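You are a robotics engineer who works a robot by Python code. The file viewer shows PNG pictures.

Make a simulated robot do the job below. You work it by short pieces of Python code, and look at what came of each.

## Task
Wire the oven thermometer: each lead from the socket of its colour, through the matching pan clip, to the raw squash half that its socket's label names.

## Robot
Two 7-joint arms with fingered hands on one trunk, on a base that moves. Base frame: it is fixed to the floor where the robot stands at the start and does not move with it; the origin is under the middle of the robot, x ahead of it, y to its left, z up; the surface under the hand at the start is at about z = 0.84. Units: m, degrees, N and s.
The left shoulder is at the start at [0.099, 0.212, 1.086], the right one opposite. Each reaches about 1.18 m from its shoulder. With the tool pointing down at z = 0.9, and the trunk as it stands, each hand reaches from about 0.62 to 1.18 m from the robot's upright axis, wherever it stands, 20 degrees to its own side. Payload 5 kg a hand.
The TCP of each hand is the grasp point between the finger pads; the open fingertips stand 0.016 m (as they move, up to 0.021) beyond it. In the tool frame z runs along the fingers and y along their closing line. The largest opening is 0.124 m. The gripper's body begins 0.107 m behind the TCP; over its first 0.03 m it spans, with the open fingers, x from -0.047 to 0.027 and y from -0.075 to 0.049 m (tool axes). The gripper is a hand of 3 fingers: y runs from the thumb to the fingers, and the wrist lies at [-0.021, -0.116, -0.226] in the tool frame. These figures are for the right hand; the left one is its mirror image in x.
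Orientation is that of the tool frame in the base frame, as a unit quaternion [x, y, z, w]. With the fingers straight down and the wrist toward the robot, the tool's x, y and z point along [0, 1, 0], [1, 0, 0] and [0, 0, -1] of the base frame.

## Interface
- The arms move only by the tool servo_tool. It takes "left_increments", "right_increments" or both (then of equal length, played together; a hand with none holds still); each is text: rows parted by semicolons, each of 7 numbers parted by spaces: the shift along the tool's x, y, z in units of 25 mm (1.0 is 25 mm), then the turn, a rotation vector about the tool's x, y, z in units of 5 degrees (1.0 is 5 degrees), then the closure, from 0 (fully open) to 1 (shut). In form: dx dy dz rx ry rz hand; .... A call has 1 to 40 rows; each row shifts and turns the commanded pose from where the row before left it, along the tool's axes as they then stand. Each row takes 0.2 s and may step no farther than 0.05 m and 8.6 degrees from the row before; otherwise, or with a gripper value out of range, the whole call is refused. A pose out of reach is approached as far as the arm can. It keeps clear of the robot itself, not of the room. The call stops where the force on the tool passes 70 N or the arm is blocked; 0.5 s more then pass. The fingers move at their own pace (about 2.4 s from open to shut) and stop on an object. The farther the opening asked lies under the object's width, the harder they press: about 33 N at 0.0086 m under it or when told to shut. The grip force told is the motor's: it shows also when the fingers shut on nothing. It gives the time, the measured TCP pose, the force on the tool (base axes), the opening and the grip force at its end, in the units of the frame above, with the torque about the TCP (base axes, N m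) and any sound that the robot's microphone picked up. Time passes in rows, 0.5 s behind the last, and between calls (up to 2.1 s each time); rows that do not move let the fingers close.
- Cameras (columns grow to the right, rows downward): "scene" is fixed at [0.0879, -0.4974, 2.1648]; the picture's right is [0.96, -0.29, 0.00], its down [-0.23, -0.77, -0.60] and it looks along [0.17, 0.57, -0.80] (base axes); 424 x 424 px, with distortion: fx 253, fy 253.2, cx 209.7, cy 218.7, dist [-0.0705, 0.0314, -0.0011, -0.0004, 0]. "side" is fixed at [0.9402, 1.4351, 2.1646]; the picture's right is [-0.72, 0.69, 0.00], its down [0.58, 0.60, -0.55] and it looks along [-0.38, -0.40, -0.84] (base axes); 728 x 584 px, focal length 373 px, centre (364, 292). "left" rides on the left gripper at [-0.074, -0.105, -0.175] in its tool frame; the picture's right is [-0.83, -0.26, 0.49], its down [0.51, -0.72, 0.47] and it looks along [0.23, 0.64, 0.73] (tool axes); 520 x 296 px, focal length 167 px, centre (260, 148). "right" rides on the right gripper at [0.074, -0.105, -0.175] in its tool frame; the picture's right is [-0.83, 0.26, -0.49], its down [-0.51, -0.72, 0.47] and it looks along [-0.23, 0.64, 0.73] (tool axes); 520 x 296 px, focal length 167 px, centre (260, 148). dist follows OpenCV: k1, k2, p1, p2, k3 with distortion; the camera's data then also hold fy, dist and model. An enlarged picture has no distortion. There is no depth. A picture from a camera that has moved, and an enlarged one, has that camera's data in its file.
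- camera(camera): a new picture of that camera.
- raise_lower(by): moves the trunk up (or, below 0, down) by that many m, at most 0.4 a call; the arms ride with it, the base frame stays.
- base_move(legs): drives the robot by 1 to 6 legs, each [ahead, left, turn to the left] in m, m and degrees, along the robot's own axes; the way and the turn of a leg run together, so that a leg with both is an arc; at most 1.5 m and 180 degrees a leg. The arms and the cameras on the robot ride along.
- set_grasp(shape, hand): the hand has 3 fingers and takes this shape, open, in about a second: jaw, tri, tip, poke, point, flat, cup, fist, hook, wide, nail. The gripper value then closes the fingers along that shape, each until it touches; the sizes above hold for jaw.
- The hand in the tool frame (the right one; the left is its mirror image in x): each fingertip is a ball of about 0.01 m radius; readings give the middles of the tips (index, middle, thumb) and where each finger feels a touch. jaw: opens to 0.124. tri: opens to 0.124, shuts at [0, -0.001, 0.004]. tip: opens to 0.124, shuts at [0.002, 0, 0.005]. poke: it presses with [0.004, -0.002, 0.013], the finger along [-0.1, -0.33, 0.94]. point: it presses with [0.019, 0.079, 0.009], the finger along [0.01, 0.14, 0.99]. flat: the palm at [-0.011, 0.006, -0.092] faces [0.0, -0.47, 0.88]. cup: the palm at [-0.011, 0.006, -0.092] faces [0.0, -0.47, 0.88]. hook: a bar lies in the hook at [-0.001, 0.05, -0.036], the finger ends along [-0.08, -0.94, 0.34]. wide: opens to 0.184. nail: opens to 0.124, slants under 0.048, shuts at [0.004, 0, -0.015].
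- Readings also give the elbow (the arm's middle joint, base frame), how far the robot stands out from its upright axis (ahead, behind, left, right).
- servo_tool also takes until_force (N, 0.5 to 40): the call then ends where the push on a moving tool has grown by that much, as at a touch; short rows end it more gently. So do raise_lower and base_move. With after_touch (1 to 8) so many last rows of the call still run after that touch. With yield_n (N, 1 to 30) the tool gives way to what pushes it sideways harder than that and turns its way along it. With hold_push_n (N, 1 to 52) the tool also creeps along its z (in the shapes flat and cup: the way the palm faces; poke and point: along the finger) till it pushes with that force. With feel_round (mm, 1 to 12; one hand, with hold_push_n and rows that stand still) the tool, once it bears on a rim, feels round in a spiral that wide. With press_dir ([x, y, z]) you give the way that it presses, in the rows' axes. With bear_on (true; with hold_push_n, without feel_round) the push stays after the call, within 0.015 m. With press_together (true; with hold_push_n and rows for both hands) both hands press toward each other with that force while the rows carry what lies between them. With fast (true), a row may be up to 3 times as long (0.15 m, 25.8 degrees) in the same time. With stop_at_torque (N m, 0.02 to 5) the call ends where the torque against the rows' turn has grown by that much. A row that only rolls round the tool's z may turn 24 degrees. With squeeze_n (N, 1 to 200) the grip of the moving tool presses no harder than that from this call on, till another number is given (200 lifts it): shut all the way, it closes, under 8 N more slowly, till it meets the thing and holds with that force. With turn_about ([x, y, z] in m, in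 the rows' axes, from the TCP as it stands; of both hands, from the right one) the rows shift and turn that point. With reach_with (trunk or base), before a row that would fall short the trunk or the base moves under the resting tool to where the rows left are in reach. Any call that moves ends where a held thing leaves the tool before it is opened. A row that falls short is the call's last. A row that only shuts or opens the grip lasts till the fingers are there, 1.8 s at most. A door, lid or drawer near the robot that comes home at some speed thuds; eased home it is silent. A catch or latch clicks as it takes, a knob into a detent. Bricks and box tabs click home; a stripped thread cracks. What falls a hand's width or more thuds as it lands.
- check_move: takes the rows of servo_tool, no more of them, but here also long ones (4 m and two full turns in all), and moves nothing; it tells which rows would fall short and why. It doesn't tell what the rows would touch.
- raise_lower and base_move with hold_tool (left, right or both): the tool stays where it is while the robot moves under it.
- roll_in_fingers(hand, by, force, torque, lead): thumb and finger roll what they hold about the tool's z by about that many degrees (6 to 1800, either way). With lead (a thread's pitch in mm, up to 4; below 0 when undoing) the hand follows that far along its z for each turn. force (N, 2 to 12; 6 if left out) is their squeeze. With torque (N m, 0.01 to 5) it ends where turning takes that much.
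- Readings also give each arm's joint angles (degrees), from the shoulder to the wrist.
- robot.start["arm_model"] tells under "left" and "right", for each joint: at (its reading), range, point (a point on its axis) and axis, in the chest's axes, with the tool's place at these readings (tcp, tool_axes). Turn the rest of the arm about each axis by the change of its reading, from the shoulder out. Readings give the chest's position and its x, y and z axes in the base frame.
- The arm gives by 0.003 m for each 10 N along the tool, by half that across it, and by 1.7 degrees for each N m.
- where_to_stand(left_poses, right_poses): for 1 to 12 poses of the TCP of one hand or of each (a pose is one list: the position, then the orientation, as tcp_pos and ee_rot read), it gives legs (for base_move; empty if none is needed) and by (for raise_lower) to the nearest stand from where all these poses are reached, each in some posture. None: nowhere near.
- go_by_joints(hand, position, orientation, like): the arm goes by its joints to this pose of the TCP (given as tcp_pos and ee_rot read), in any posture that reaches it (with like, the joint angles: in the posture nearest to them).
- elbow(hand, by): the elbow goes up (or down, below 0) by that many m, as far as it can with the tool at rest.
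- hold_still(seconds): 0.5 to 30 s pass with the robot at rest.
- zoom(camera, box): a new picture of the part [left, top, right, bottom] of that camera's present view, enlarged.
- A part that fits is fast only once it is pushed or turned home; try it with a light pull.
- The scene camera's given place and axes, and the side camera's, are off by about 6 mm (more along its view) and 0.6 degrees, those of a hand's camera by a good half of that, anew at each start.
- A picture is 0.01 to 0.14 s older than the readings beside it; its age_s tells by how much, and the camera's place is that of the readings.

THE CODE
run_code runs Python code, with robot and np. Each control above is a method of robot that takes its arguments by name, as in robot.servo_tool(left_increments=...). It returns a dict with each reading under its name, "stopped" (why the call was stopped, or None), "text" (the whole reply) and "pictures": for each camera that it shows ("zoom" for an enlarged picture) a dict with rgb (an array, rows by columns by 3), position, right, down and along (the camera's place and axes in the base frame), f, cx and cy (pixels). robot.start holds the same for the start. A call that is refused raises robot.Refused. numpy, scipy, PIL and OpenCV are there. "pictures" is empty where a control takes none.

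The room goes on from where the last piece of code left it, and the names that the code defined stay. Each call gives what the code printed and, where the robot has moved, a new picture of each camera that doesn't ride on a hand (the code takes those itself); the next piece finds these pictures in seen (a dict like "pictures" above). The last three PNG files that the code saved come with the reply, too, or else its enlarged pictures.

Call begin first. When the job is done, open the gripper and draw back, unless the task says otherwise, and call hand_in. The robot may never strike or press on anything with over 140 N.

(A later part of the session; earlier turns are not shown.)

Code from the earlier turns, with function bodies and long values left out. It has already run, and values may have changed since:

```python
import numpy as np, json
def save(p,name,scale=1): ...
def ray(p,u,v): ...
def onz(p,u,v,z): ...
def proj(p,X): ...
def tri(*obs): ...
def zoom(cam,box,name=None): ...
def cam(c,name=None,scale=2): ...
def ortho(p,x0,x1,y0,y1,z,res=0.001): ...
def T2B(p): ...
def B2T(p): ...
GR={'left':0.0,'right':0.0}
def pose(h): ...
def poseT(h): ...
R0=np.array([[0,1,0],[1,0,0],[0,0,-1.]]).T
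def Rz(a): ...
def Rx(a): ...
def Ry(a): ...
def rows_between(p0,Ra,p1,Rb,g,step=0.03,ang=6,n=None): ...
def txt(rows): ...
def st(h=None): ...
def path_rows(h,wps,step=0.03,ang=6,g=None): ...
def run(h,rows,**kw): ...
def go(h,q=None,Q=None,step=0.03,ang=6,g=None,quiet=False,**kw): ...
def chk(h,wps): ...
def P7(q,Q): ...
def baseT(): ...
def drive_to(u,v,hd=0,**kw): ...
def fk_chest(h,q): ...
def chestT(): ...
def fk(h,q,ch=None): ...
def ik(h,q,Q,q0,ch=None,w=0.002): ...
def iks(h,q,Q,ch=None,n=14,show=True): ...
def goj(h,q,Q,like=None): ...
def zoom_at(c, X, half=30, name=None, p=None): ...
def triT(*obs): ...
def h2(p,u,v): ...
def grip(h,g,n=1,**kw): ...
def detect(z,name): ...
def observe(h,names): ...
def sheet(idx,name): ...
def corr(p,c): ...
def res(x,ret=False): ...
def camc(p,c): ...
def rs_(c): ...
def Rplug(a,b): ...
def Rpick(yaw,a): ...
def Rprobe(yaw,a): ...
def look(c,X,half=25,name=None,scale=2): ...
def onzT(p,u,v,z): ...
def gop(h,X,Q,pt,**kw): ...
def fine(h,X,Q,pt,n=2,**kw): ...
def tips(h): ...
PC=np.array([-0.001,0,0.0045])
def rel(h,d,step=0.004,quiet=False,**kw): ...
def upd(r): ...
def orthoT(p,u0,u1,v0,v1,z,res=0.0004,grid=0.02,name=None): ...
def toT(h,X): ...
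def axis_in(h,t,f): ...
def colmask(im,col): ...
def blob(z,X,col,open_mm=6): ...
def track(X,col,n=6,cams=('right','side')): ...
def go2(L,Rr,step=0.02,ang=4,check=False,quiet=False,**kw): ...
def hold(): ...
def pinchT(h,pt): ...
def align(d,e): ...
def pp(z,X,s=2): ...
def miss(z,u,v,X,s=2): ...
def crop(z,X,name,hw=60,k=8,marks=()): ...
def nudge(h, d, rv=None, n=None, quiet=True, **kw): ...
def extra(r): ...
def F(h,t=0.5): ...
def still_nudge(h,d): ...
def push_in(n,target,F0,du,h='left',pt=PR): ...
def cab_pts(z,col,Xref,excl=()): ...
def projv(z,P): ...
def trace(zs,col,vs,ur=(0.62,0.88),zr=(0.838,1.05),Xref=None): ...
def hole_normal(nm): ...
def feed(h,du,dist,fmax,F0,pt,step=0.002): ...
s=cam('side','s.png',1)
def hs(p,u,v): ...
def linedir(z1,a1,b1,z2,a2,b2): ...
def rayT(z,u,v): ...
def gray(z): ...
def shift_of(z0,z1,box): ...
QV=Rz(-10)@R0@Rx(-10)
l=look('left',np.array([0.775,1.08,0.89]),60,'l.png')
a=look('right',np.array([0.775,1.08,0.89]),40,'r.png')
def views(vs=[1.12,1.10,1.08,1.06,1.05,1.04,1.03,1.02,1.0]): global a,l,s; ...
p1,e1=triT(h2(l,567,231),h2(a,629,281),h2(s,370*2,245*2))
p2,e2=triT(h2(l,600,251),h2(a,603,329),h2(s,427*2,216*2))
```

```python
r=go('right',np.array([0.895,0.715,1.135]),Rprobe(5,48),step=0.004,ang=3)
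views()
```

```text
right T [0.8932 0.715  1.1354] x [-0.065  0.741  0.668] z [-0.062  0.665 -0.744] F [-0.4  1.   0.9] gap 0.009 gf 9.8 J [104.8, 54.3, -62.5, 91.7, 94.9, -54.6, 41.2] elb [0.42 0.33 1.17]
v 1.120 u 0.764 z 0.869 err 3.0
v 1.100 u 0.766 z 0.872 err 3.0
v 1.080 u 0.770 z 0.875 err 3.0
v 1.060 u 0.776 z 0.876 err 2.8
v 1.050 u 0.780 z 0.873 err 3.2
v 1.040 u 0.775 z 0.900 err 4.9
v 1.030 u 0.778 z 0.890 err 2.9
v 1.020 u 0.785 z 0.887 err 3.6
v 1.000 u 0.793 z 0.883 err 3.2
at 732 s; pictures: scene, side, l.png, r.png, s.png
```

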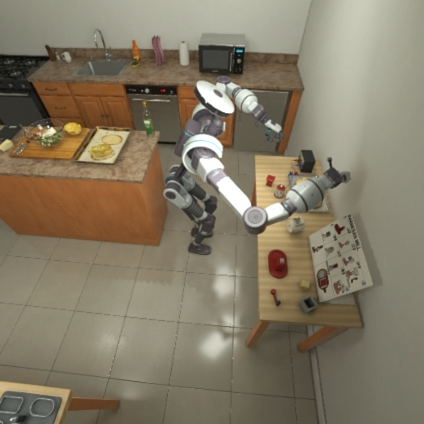

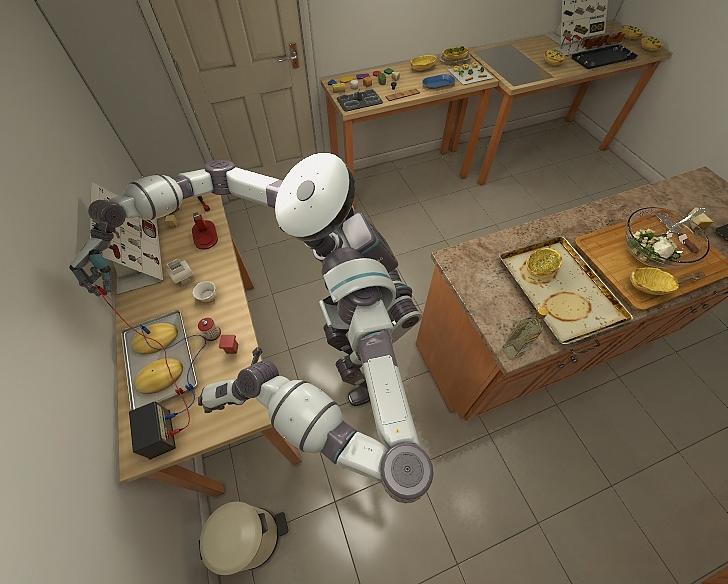

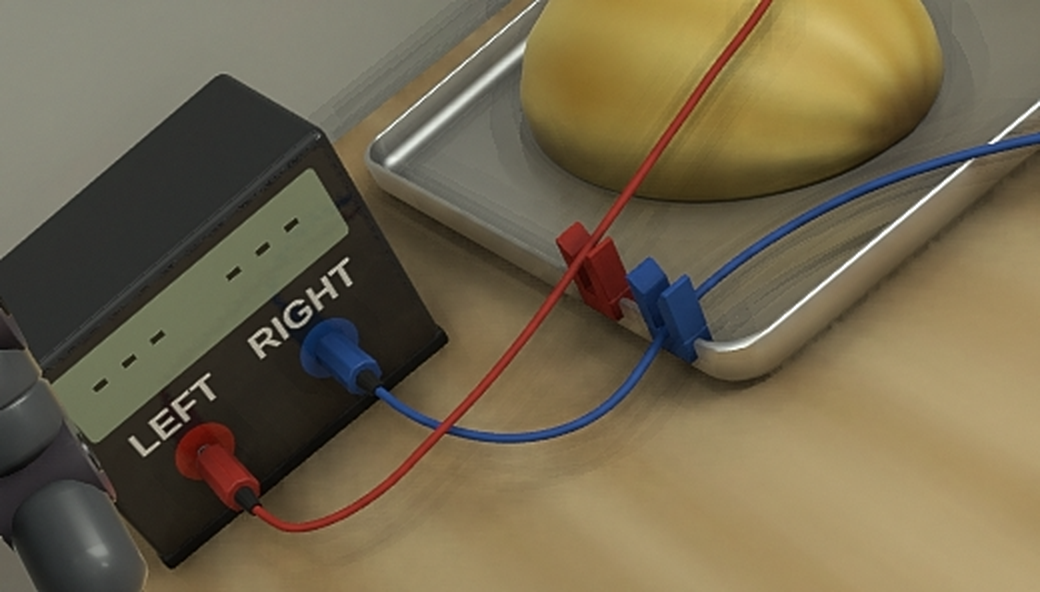

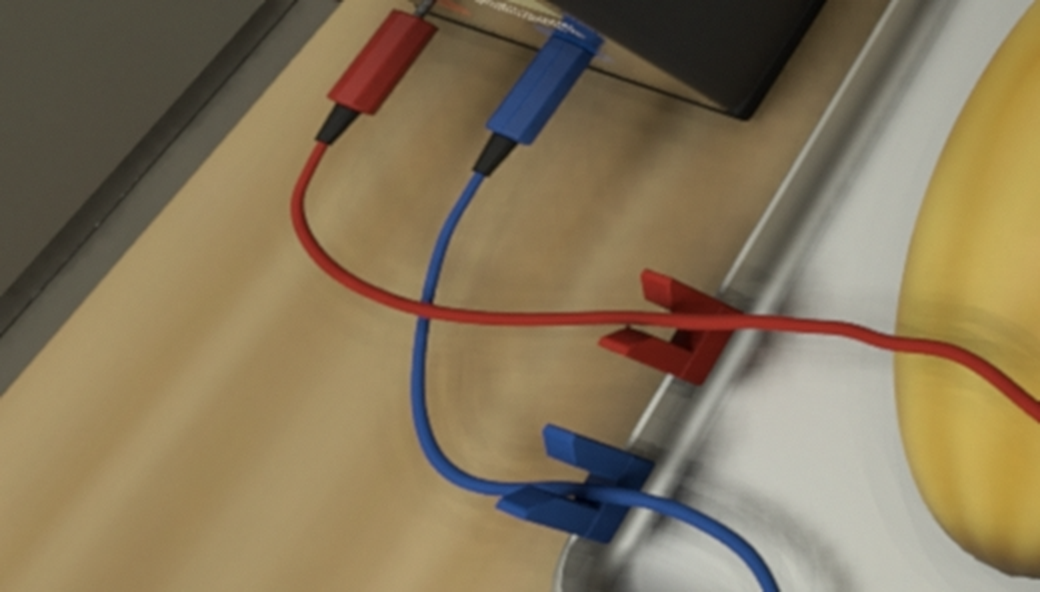

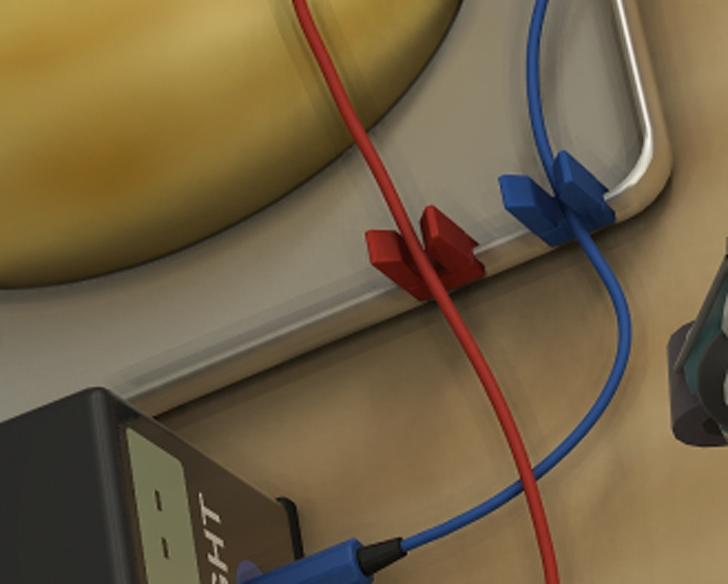

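```python
print('box corner',triT(h2(l,447,340),h2(a,745,118)), triT(h2(l,318,133),h2(s,101*2,392*2)))
r=robot.set_grasp(shape='tip',hand='left'); upd(r); GR['left']=0
r=run('left',[[0]*6+[1.0]]*3,squeeze_n=5); GR['left']=1.0
QD=Rz(0)@R0@Rx(-6)
print(QD.round(2))
PD0=np.array([0.7755,1.064,0.876])
print(chk('left',[(np.array([0.68,1.14,1.02]),QD),(np.array([0.7755,1.064,0.96]),QD),(np.array([0.7755,1.064,0.87]),QD)]))
st('left'); print([toT('left',x) for x in tips('left')])
```

```text
box corner (array([0.8363, 1.0791, 0.8404]), [0.001, 0.001]) (array([0.8315, 1.0814, 0.9512]), [0.0001, 0.0001])
[[ 0.    0.99  0.1 ]
 [ 1.    0.    0.  ]
 [ 0.    0.1  -0.99]]
every row is in reach
left fingertips at the last pose, as now bent (base frame): [[1.155, 0.674, 0.869], [1.118, 0.702, 0.927], [1.097, 0.698, 0.864]]
left T [0.6065 1.202  1.0128] x [ 0.174  0.985 -0.001] z [ 0.169 -0.031 -0.985] F [-0.  -0.2  0.6] gap 0.0463 gf 0.0 J [129.9, 86.8, -103.4, 143.9, -129.9, 59.1, -121.1] elb [0.19 1.6  1.23]
[array([0.    , 0.0369, 0.005 ]), array([ 0.0134, -0.0042, -0.0571]), array([ 0.0002, -0.0302,  0.0038])]
at 739 s; pictures: scene, side
```

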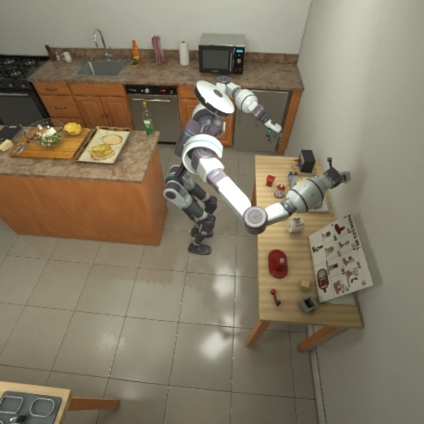

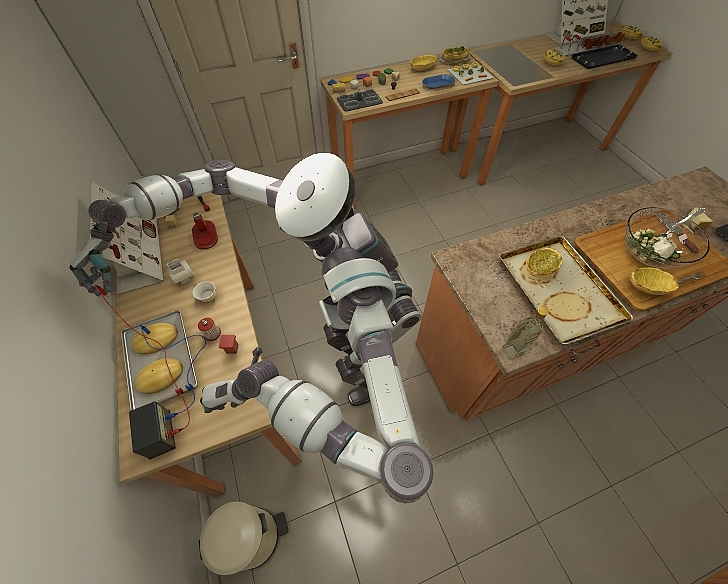

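```python
QD=Rz(-3)@R0@Rx(-12)
r=run('left',[[0]*6+[1.0]]*6,squeeze_n=5)
print([toT('left',x) for x in tips('left')])
r=gop('left',np.array([0.72,1.11,1.01]),QD,PC,step=0.02)
r=gop('left',np.array([0.7745,1.065,0.95]),QD,PC,step=0.012)
r=gop('left',np.array([0.7745,1.065,0.905]),QD,PC,step=0.006)
print(tips('left'))
X=np.array([0.78,1.06,0.89])
l=look('left',X,40,'l.png'); a=look('right',X,24,'r.png'); s=look('side',X,22,'s.png',1)
```

```text
[array([-0.0036,  0.0046,  0.0054]), array([ 0.0118, -0.0039, -0.0615]), array([-0.0005, -0.0098,  0.0043])]
left T [0.7201 1.1109 1.0162] x [0.049 0.999 0.003] z [ 0.207 -0.007 -0.978] F [ 0.   0.  -0.1] gap 0.0 gf 5.4 J [128.6, 63.6, -103.2, 132.9, -137.4, 68.3, -101.4] elb [0.37 1.54 1.26]
left T [0.7719 1.0665 0.953 ] x [ 0.05   0.999 -0.006] z [ 0.21  -0.017 -0.978] F [-0.9 -0.  -0.3] gap 0.0 gf 4.6 J [121.4, 54.3, -104.5, 124.1, -144.9, 65.9, -96.3] elb [0.43 1.49 1.24]
left T [0.7755 1.0647 0.9081] x [ 0.056  0.998 -0.001] z [ 0.206 -0.012 -0.978] F [ 0.8 -0.9 -0.5] gap 0.0 gf 5.4 J [117.3, 53.3, -105.5, 122.4, -149.8, 64.4, -94.6] elb [0.44 1.49 1.21]
[[0.7839 1.0599 0.9041]
 [0.76   1.0776 0.963 ]
 [0.7658 1.0654 0.9021]]
at 750 s; pictures: scene, side, l.png, r.png, s.png
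```

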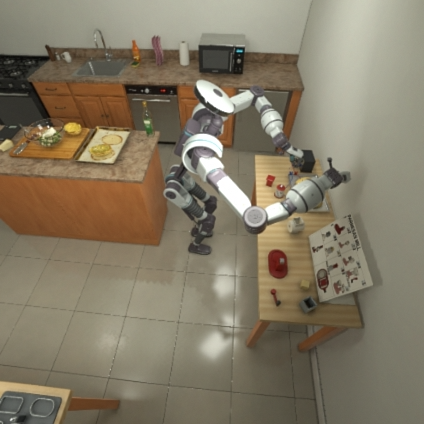

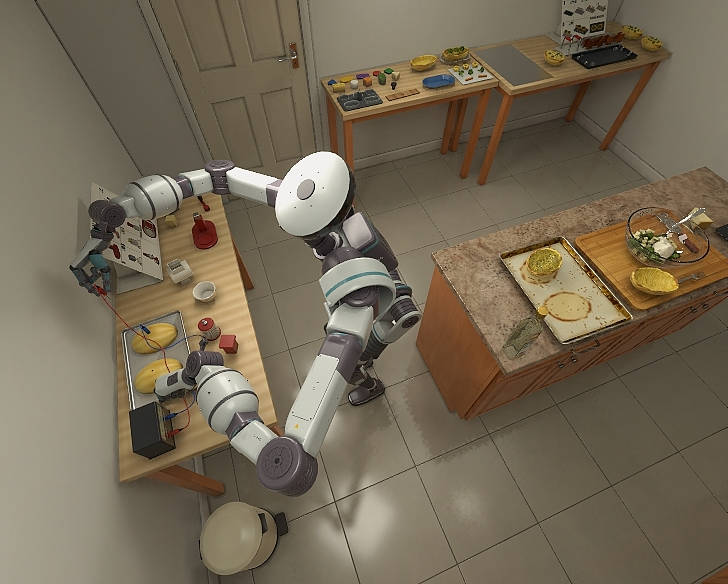

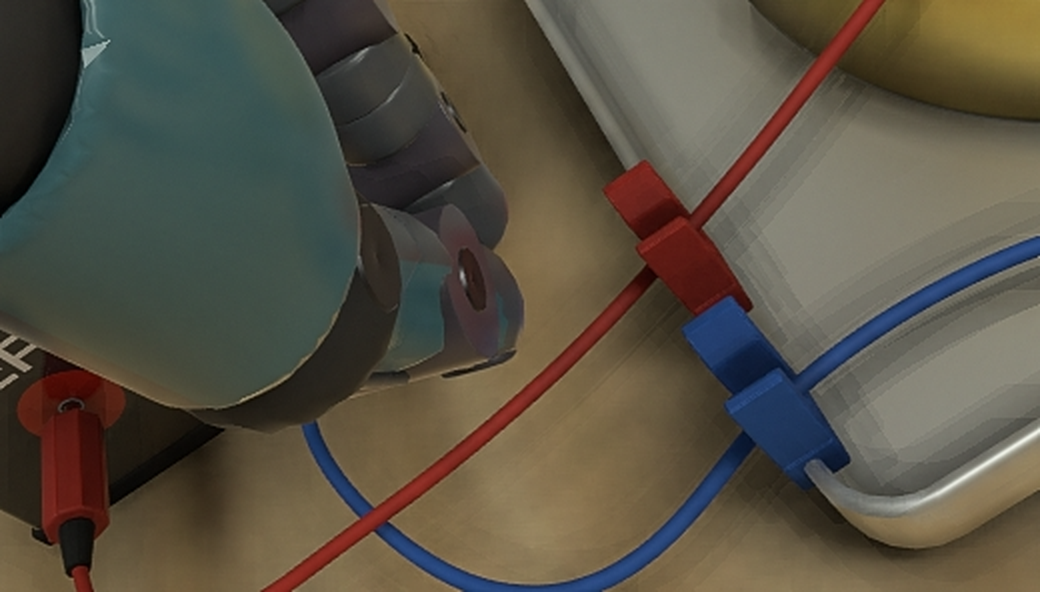

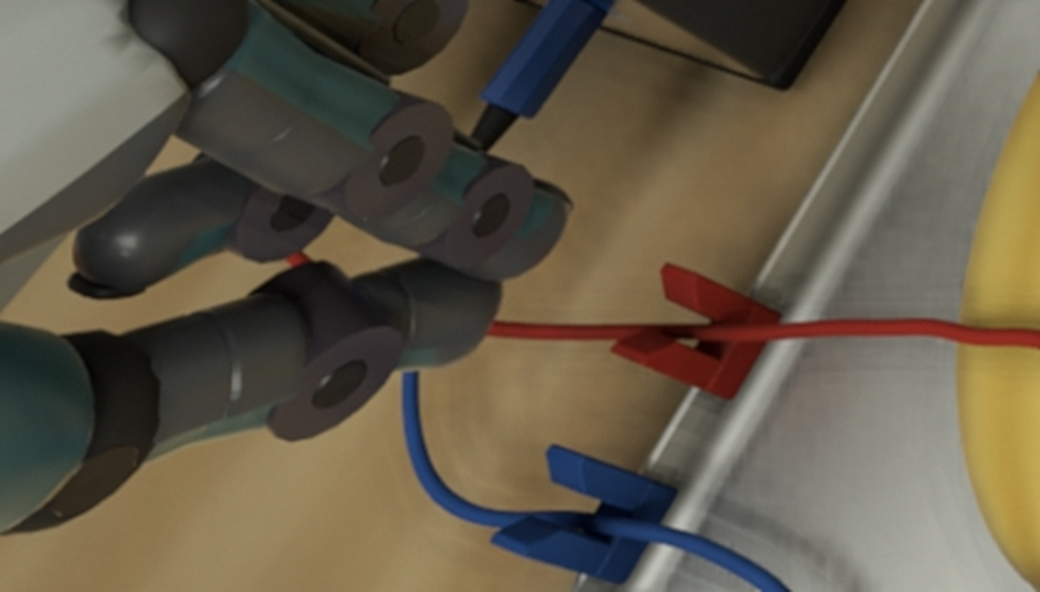

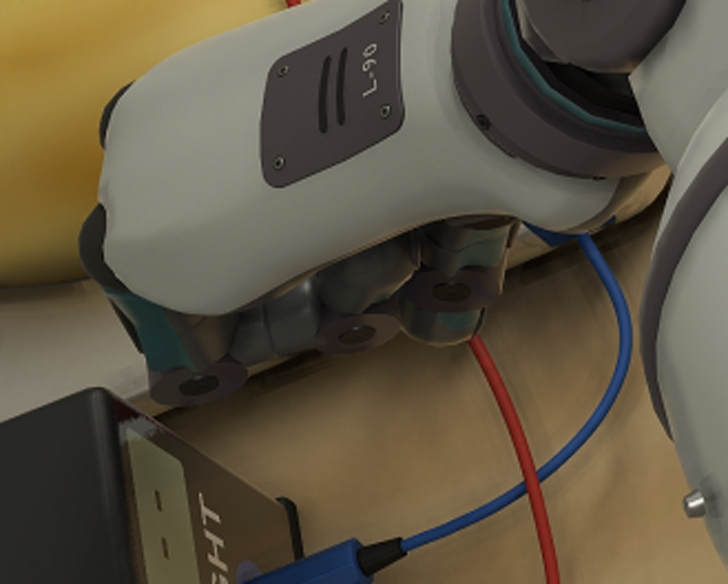

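```python
_=trace([l,a],'r',[1.09,1.08,1.07,1.06,1.05,1.02,1.01,1.0],ur=(0.75,0.82),zr=(0.85,0.9))
print(triT(h2(l,618,180),h2(a,665,280)), triT(h2(l,655,230),h2(a,620,343)))
```

```text
v 1.090 u 0.772 z 0.863 err 2.1
v 1.080 u 0.772 z 0.868 err 1.3
v 1.070 u 0.775 z 0.867 err 1.2
v 1.060 u 0.778 z 0.867 err 1.2
v 1.050 u 0.778 z 0.874 err 2.2
v 1.020 u 0.795 z 0.862 err 2.9
v 1.010 u 0.794 z 0.871 err 1.4
v 1.000 u 0.796 z 0.875 err 1.2
(array([0.7922, 1.0366, 0.8844]), [0.0008, 0.0008]) (array([0.7787, 1.0352, 0.8844]), [0.0006, 0.0006])
at 750 s; pictures: none, as the robot has not moved
```

```python
r=gop('left',np.array([0.7768,1.065,0.868]),QD,PC,step=0.003,until_force=3)
print(tips('left'))
l=look('left',X,40,'l.png'); a=look('right',X,24,'r.png')
```

```text
left T [0.7748 1.0676 0.8725] x [ 0.056  0.998 -0.   ] z [ 0.209 -0.012 -0.978] F [ 0.2 -0.5  0.8] gap 0.0 gf 5.0 J [115.2, 52.7, -107.3, 121.2, -153.7, 62.9, -92.3] elb [0.45 1.48 1.19]
[[0.7808 1.0631 0.8687]
 [0.7577 1.0798 0.9385]
 [0.7665 1.0692 0.8669]]
at 756 s; pictures: scene, side, l.png, r.png
```

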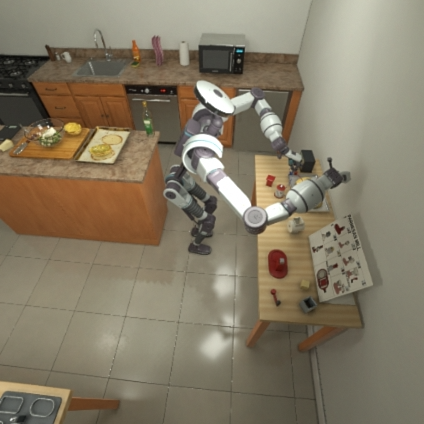

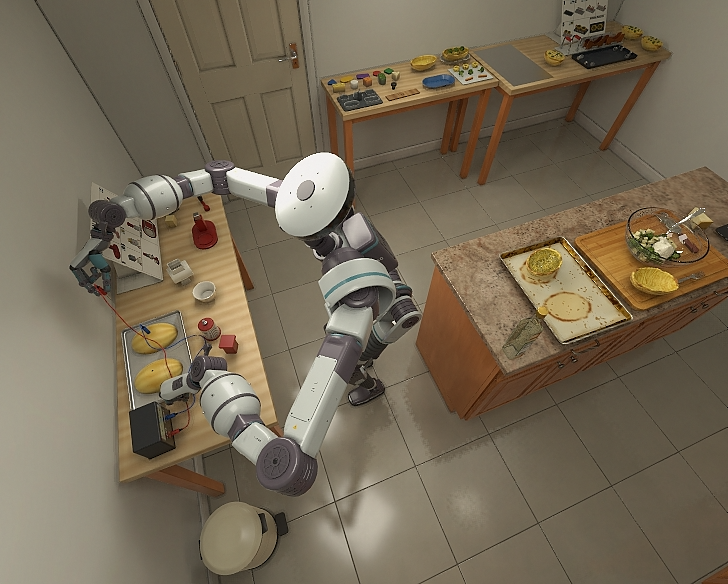

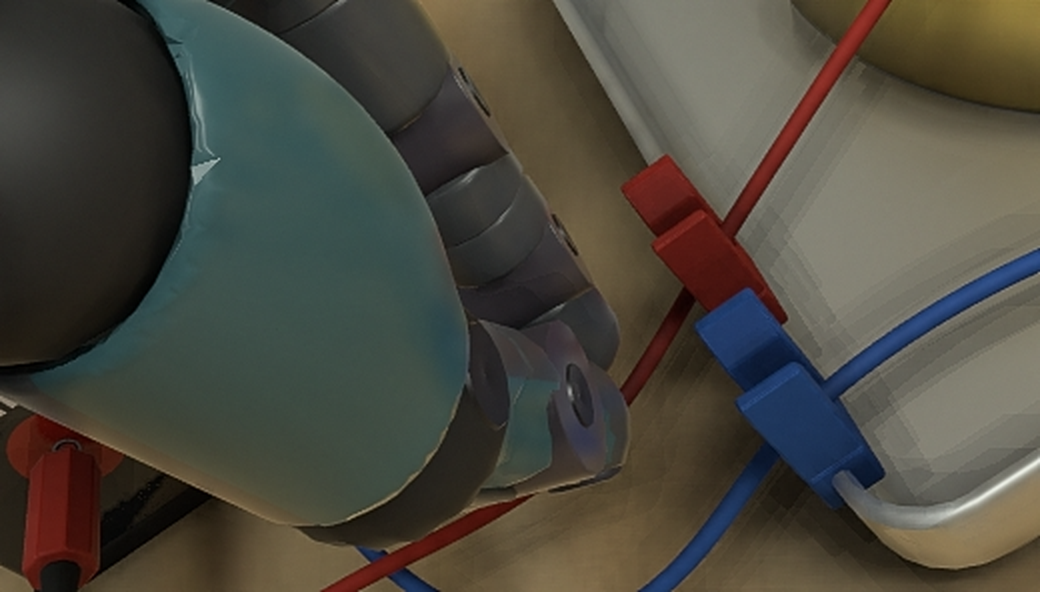

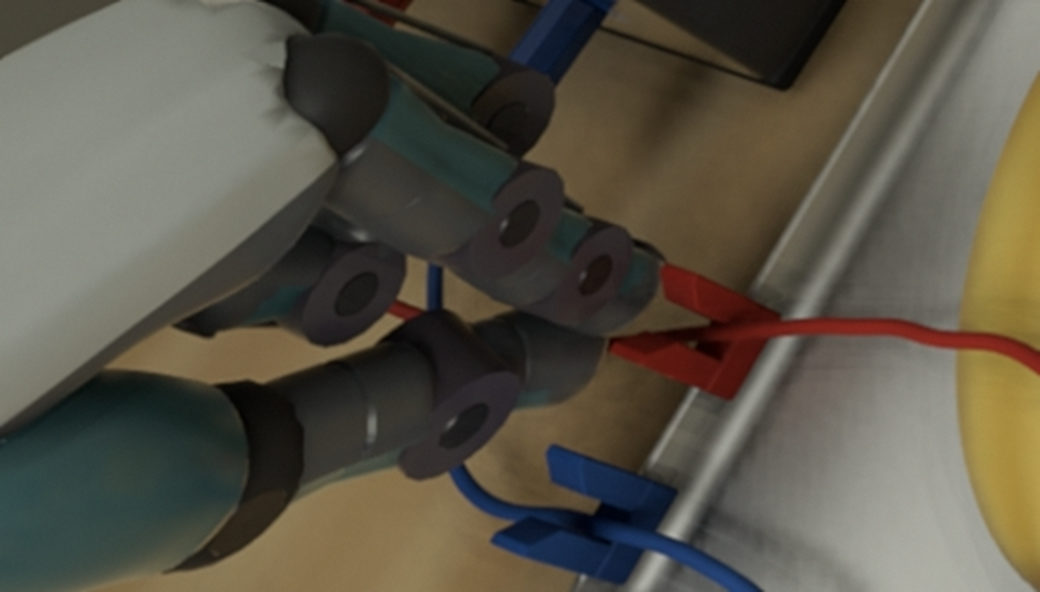

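```python
print(chk('right',[(np.array([0.74,0.73,1.135]),Rprobe(0,48)),(np.array([0.72,0.78,1.07]),Rprobe(0,48))]))
r=go('right',np.array([0.74,0.73,1.135]),Rprobe(0,48),step=0.008,ang=3)
r=go('right',np.array([0.72,0.77,1.08]),Rprobe(0,48),step=0.008,ang=3)
l=cam('left','l.png'); a=look('right',np.array([0.76,0.98,0.87]),70,'r.png'); s=look('side',np.array([0.76,0.9,0.89]),50,'s.png',1)
```

```text
every row is in reach
right fingertips at the last pose, as now bent (base frame): [[0.979, 0.448, 1.068], [0.94, 0.396, 1.114], [0.952, 0.455, 1.068]]
right T [0.7409 0.7312 1.1355] x [0.003 0.742 0.671] z [-0.001  0.671 -0.742] F [ 0.3  0.6 -0.6] gap 0.0113 gf 10.0 J [102.3, 69.6, -62.9, 119.8, 83.8, -50.1, 65.4] elb [0.31 0.27 1.19]
right T [0.7192 0.7699 1.078 ] x [-0.002  0.741  0.671] z [ 0.004  0.671 -0.741] F [-0.5  1.1 -0.2] gap 0.0116 gf 9.8 J [97.2, 68.2, -64.7, 124.9, 72.5, -46.7, 73.8] elb [0.32 0.27 1.16]
at 766 s; pictures: scene, side, l.png, r.png, s.png
```

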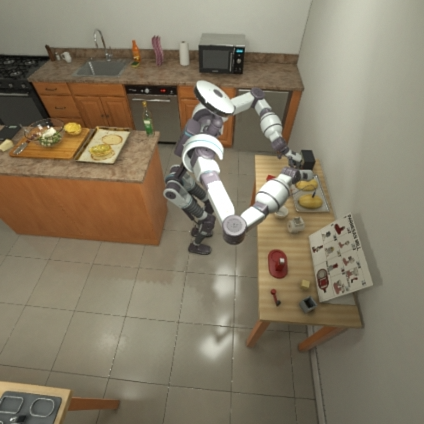

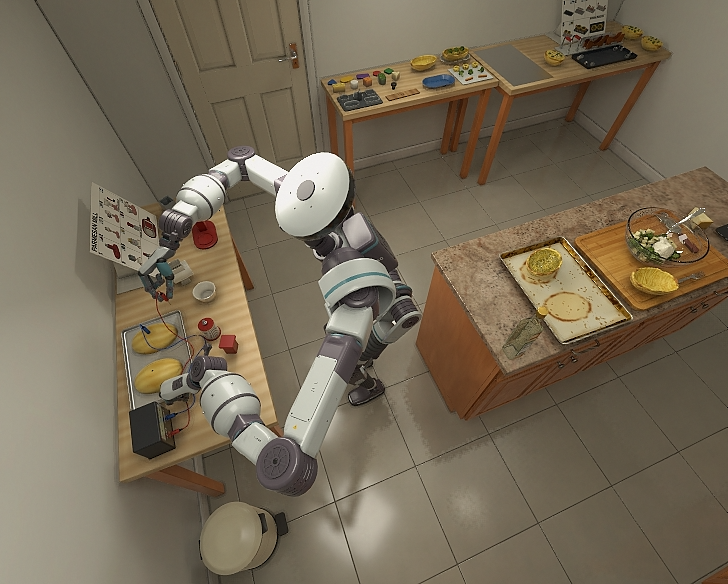

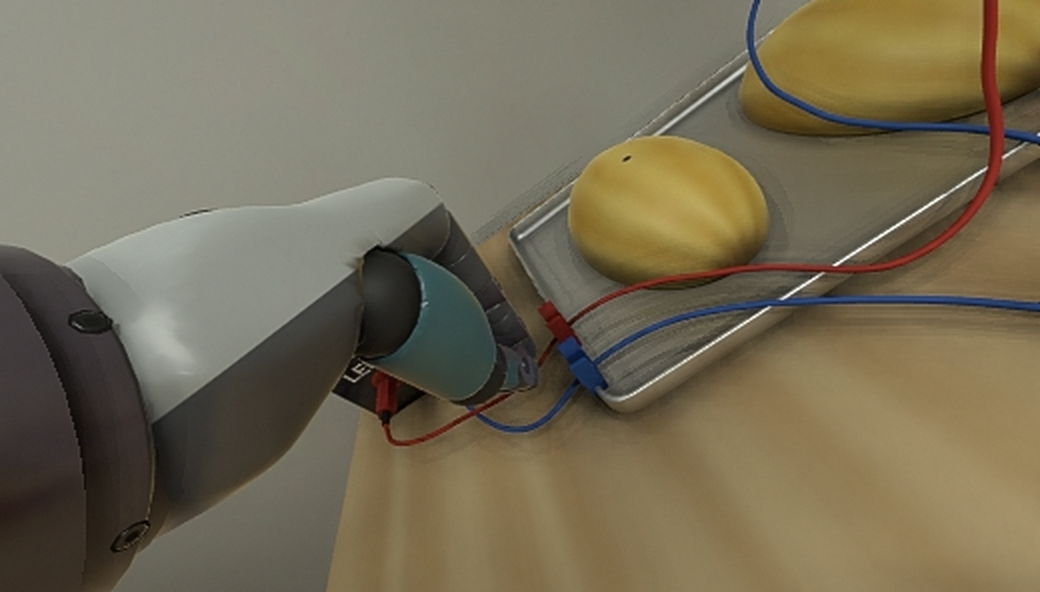

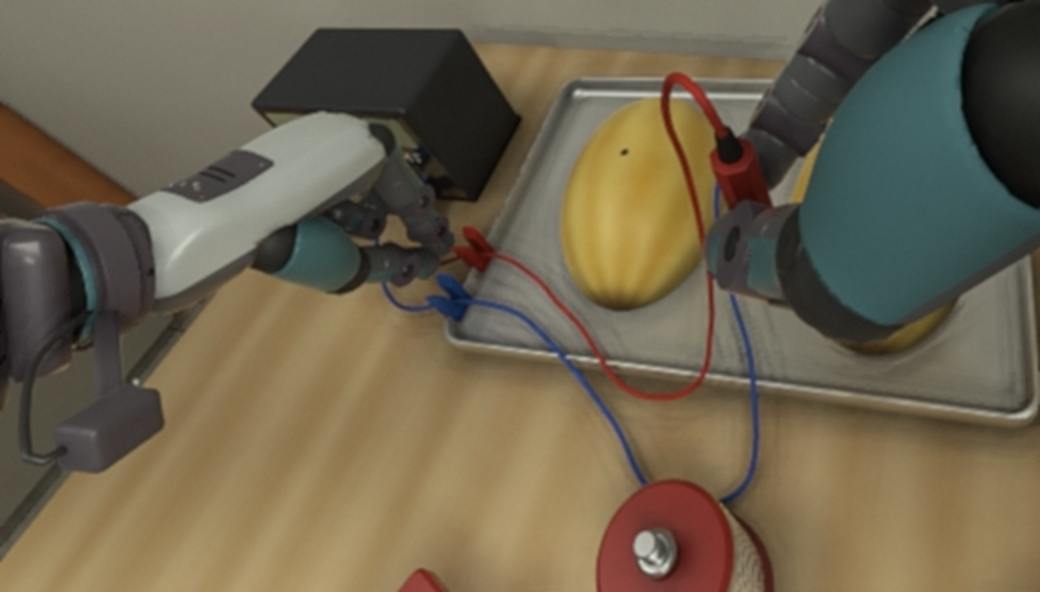

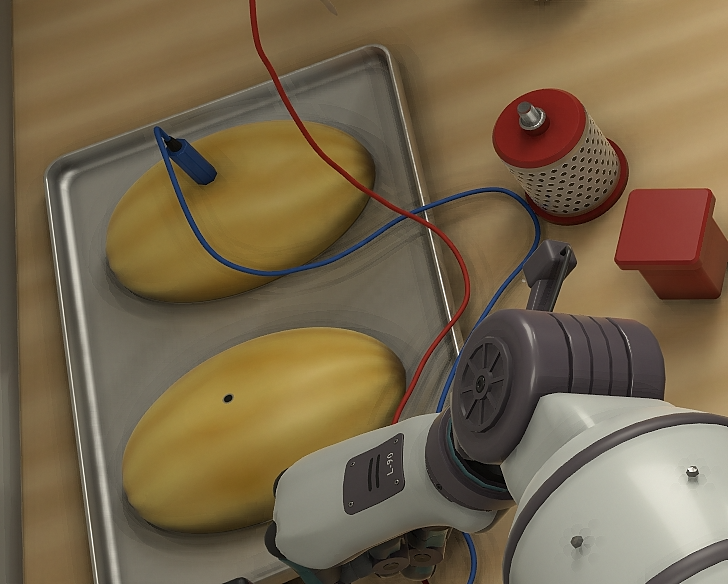

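```python
LH=np.array([0.854,0.937,0.902])
r=go('right',np.array([0.74,0.85,1.07]),Rprobe(0,48),step=0.008,ang=3)
r=go('right',np.array([0.80,0.92,1.05]),Rprobe(0,48),step=0.008,ang=3)
r=go('right',np.array([0.854,0.935,1.01]),Rprobe(0,48),step=0.008,ang=3)
l=cam('left','l.png'); a=cam('right','r.png'); s=look('side',np.array([0.78,0.92,0.92]),50,'s.png',1)
```

```text
right T [0.7409 0.8492 1.0686] x [-0.003  0.748  0.663] z [-0.     0.663 -0.748] F [ 0.7  0.1 -0.7] gap 0.0116 gf 10.0 J [98.5, 57.7, -66.5, 123.2, 62.9, -51.6, 82.6] elb [0.39 0.31 1.14]
right T [0.799  0.9213 1.0515] x [-0.001  0.743  0.669] z [-0.003  0.669 -0.743] F [-0.3  0.6 -0.7] gap 0.0116 gf 9.4 J [99.3, 46.2, -69.2, 113.9, 58.0, -52.2, 84.4] elb [0.46 0.38 1.12]
right T [0.8551 0.9347 1.01  ] x [0.004 0.742 0.67 ] z [ 0.004  0.67  -0.742] F [-0.8  0.2  0.2] gap 0.0116 gf 10.2 J [98.1, 41.3, -71.0, 104.4, 57.4, -48.1, 80.3] elb [0.48 0.41 1.1 ]
at 777 s; pictures: scene, side, l.png, r.png, s.png
```

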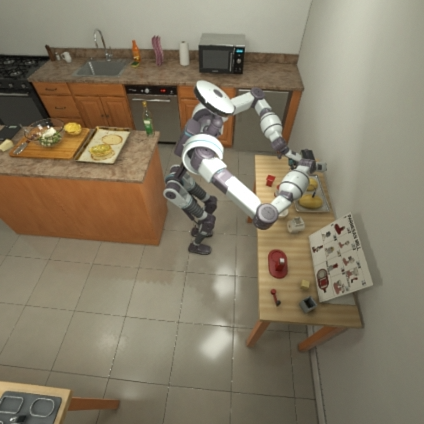

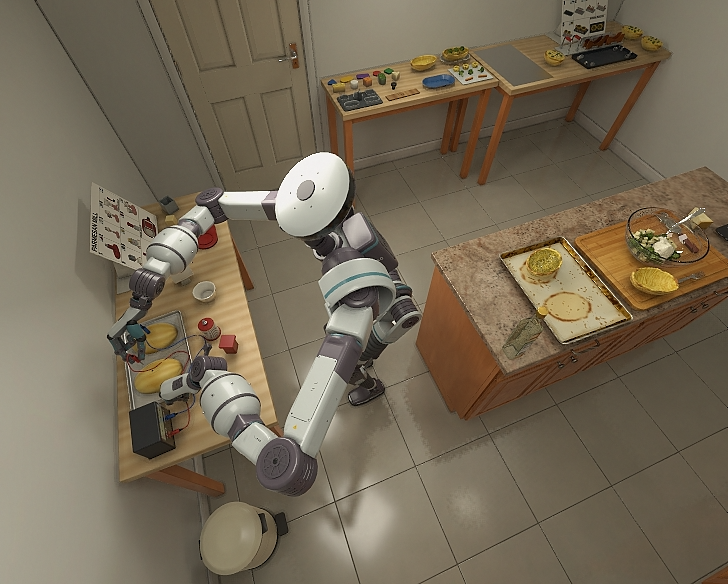

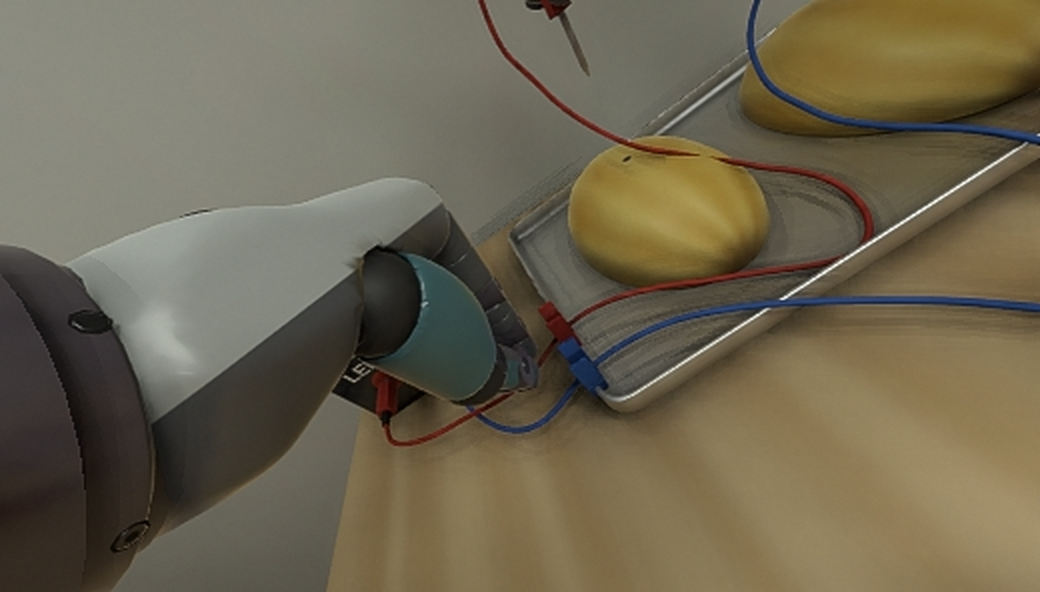

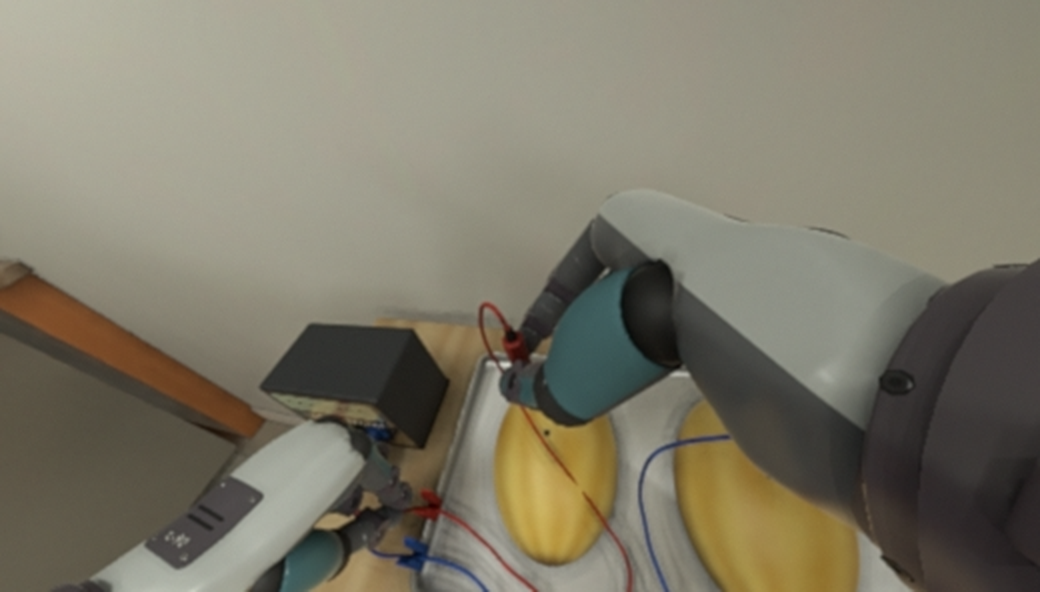

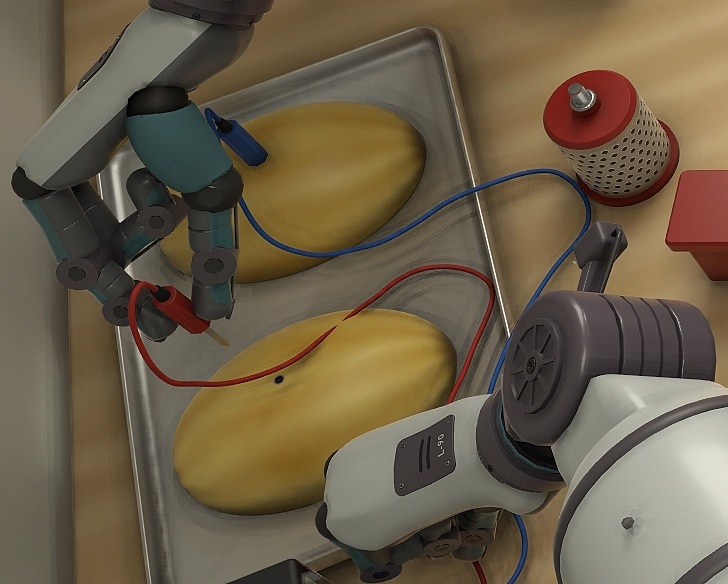

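```python
Xn=np.array([0.855,0.937,0.94])
zl=look('left',Xn+np.array([0,0,0.005]),55,'zl.png'); zs=look('side',Xn,14,'zs.png',1); zr=look('right',LH,20,'zr.png')
```

```text
at 781 s; pictures: zl.png, zs.png, zr.png
```

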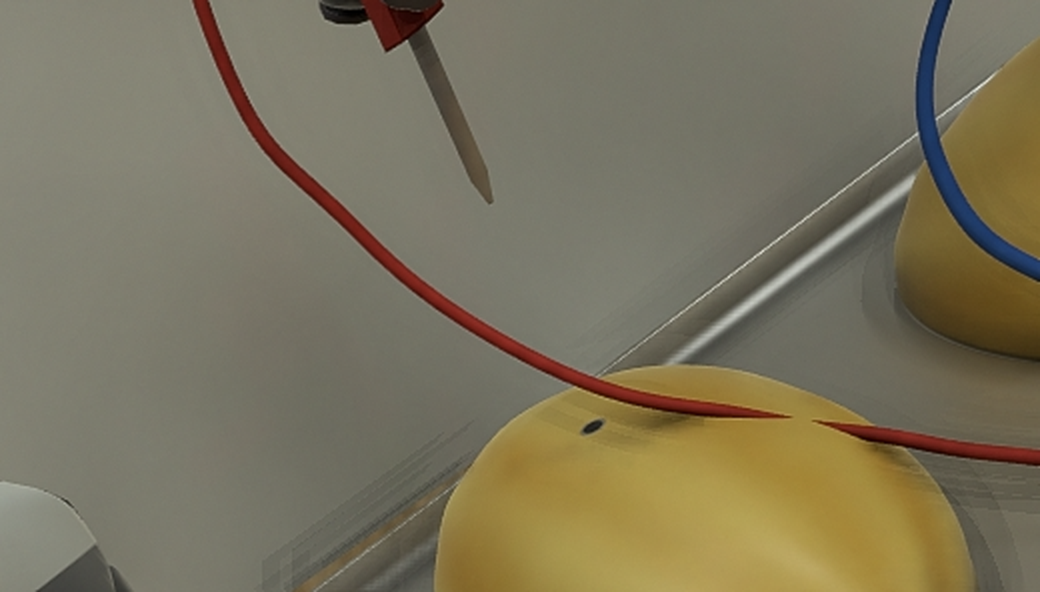

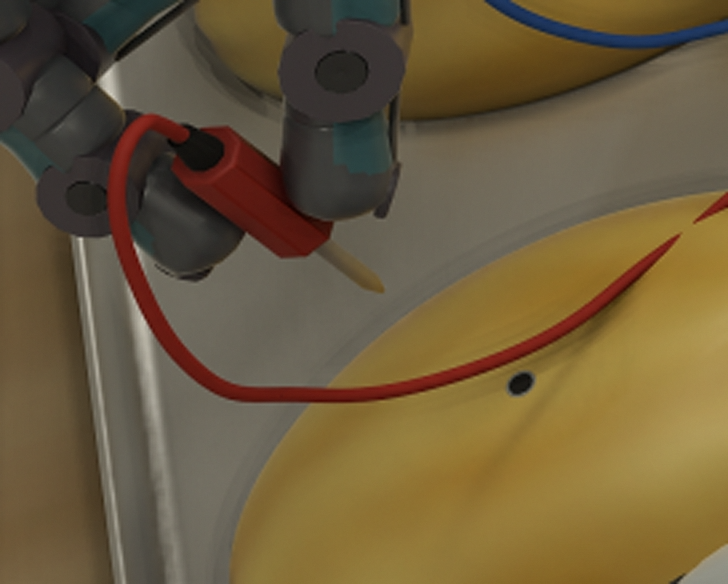

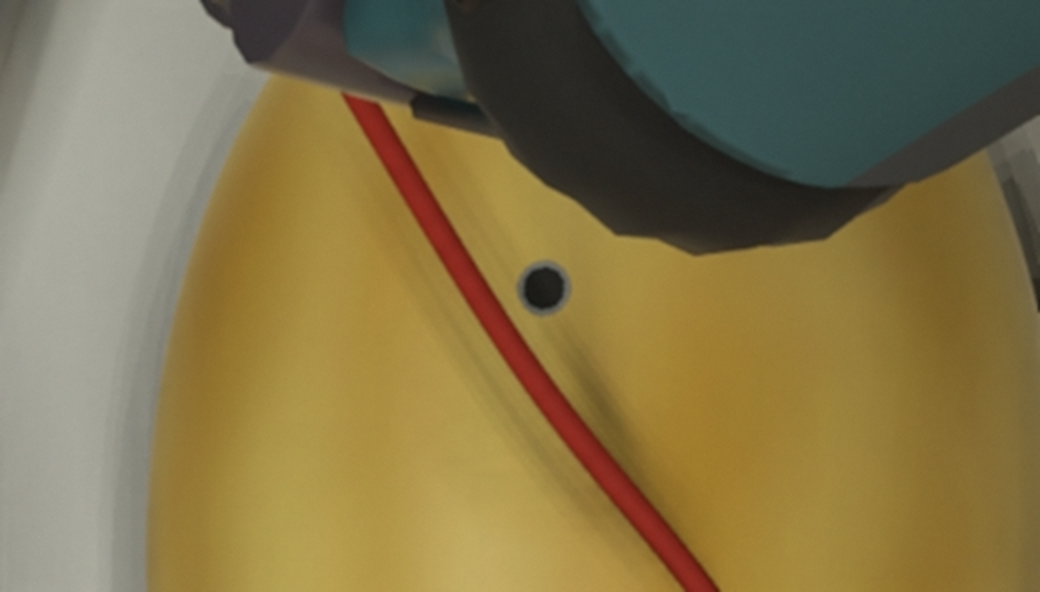

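```python
hole,e=triT(h2(zl,593,427),h2(zr,544,288)); print('hole l+r',hole,e)
hole2,e=triT(h2(zl,593,427),h2(zs,520*2,383*2)); print('hole l+s',hole2,e)
tn,e=triT(h2(zl,490,202),h2(zs,384*2,291*2)); print('tip',tn,e)
fn,e=triT(h2(zl,415,29),h2(zs,310*2,237*2)); print('front',fn,e)
print(axis_in('right',tn,fn))
q,Q=poseT('left')
r=go('left',q+np.array([-0.004,0,0.04]),Q,step=0.005)
l=look('left',X,40,'l.png'); a=look('right',X,40,'r.png')
```

```text
hole l+r [0.8527 0.9351 0.9028] [0.0005, 0.0005]
hole l+s [0.8527 0.9361 0.9028] [0.0006, 0.0006]
tip [0.8538 0.9381 0.962 ] [0.001, 0.001]
front [0.8524 0.9399 0.9963] [0.002, 0.002]
tip [-0.0297 -0.0013  0.0379] dir [-0.7068  0.0401  0.7063] L 0.0344 a 45.0 yaw 2.3
(array([-0.0297, -0.0013,  0.0379]), array([-0.7068,  0.0401,  0.7063]))
left T [0.7704 1.0663 0.9138] x [ 0.056  0.998 -0.   ] z [ 0.209 -0.012 -0.978] F [ 0.4 -0.1  1. ] gap 0.0 gf 5.3 J [118.0, 53.9, -105.5, 123.4, -149.5, 64.7, -94.6] elb [0.44 1.49 1.21]
at 786 s; pictures: scene, side, l.png, r.png
```

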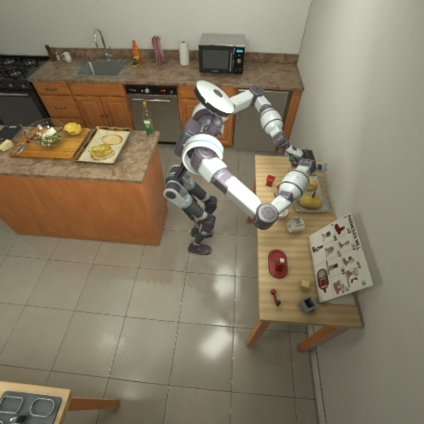

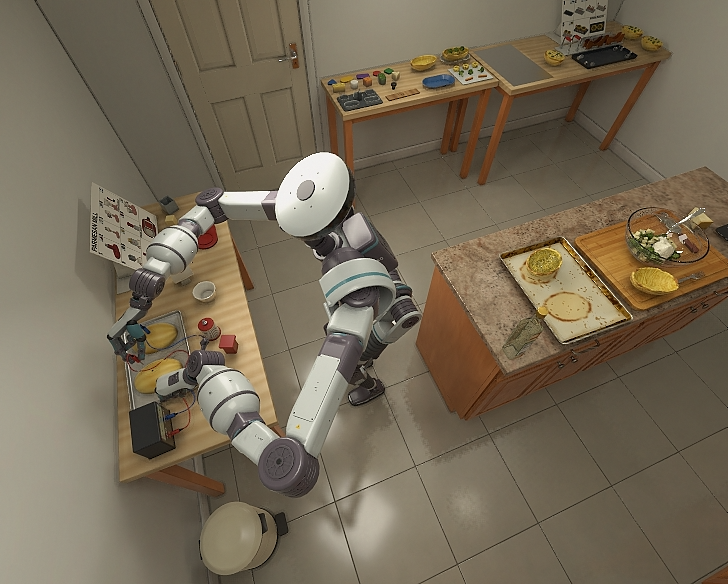

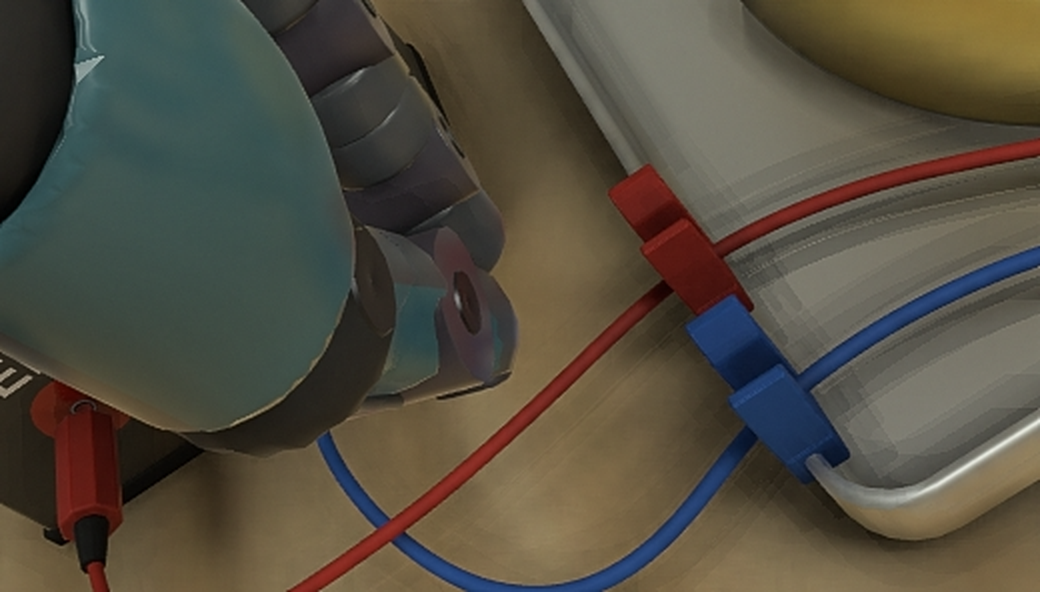

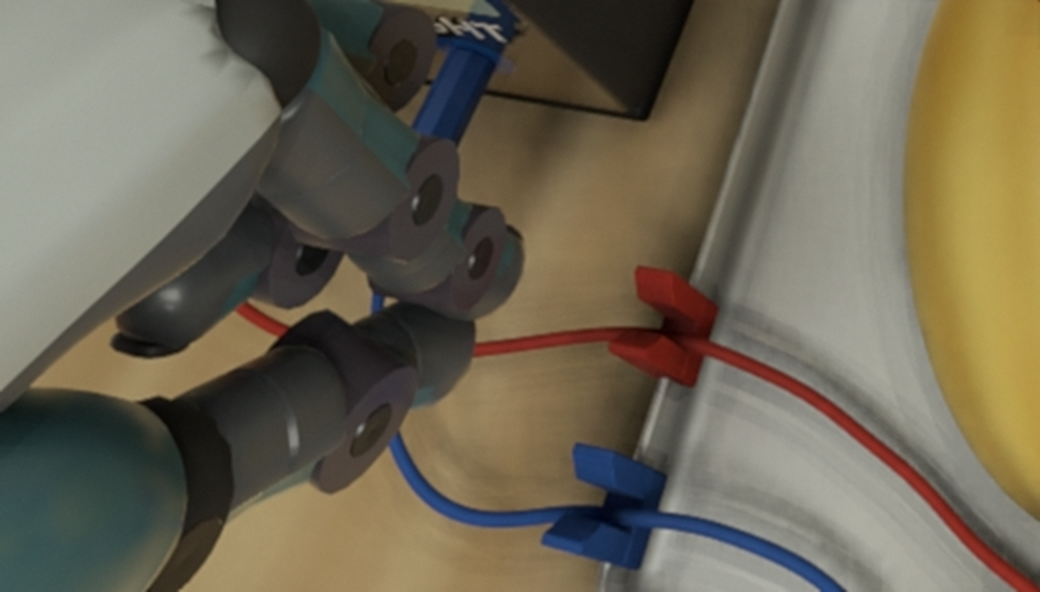

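```python
PT=np.array([-0.0297,-0.0013,0.0379]); PD=np.array([-0.7068,0.0401,0.7063]); LH=np.array([0.8527,0.9356,0.9028])
r=go('left',np.array([0.73,1.10,0.98]),Rz(-8)@R0@Rx(-12),step=0.012)
r=go('left',np.array([0.70,1.13,0.98]),Rz(-8)@R0@Rx(-12),step=0.012)
r=go('right',np.array([0.80,0.965,1.01]),Rprobe(0,48),step=0.006,ang=3)
l=look('left',np.array([0.82,0.95,0.93]),70,'l.png'); a=cam('right','r.png'); s=look('side',np.array([0.80,0.94,0.92]),32,'s.png',1)
```

```text
left T [0.7312 1.1005 0.9793] x [ 0.133  0.991 -0.001] z [ 0.207 -0.029 -0.978] F [-0.1  0.4  0.1] gap 0.0 gf 5.3 J [124.9, 62.6, -104.5, 130.4, -141.2, 62.2, -103.6] elb [0.38 1.53 1.24]
left T [0.6999 1.1297 0.9813] x [0.142 0.99  0.003] z [ 0.206 -0.027 -0.978] F [ 0.5  0.  -0.2] gap 0.0 gf 5.0 J [124.4, 68.7, -104.4, 134.4, -141.5, 61.1, -106.1] elb [0.33 1.56 1.24]
right T [0.7984 0.9648 1.0109] x [-0.003  0.742  0.67 ] z [ 0.001  0.67  -0.742] F [-0.5  0.2 -0.1] gap 0.0116 gf 10.0 J [96.1, 41.3, -70.7, 112.5, 50.7, -51.9, 88.3] elb [0.48 0.41 1.09]
at 796 s; pictures: scene, side, l.png, r.png, s.png
```

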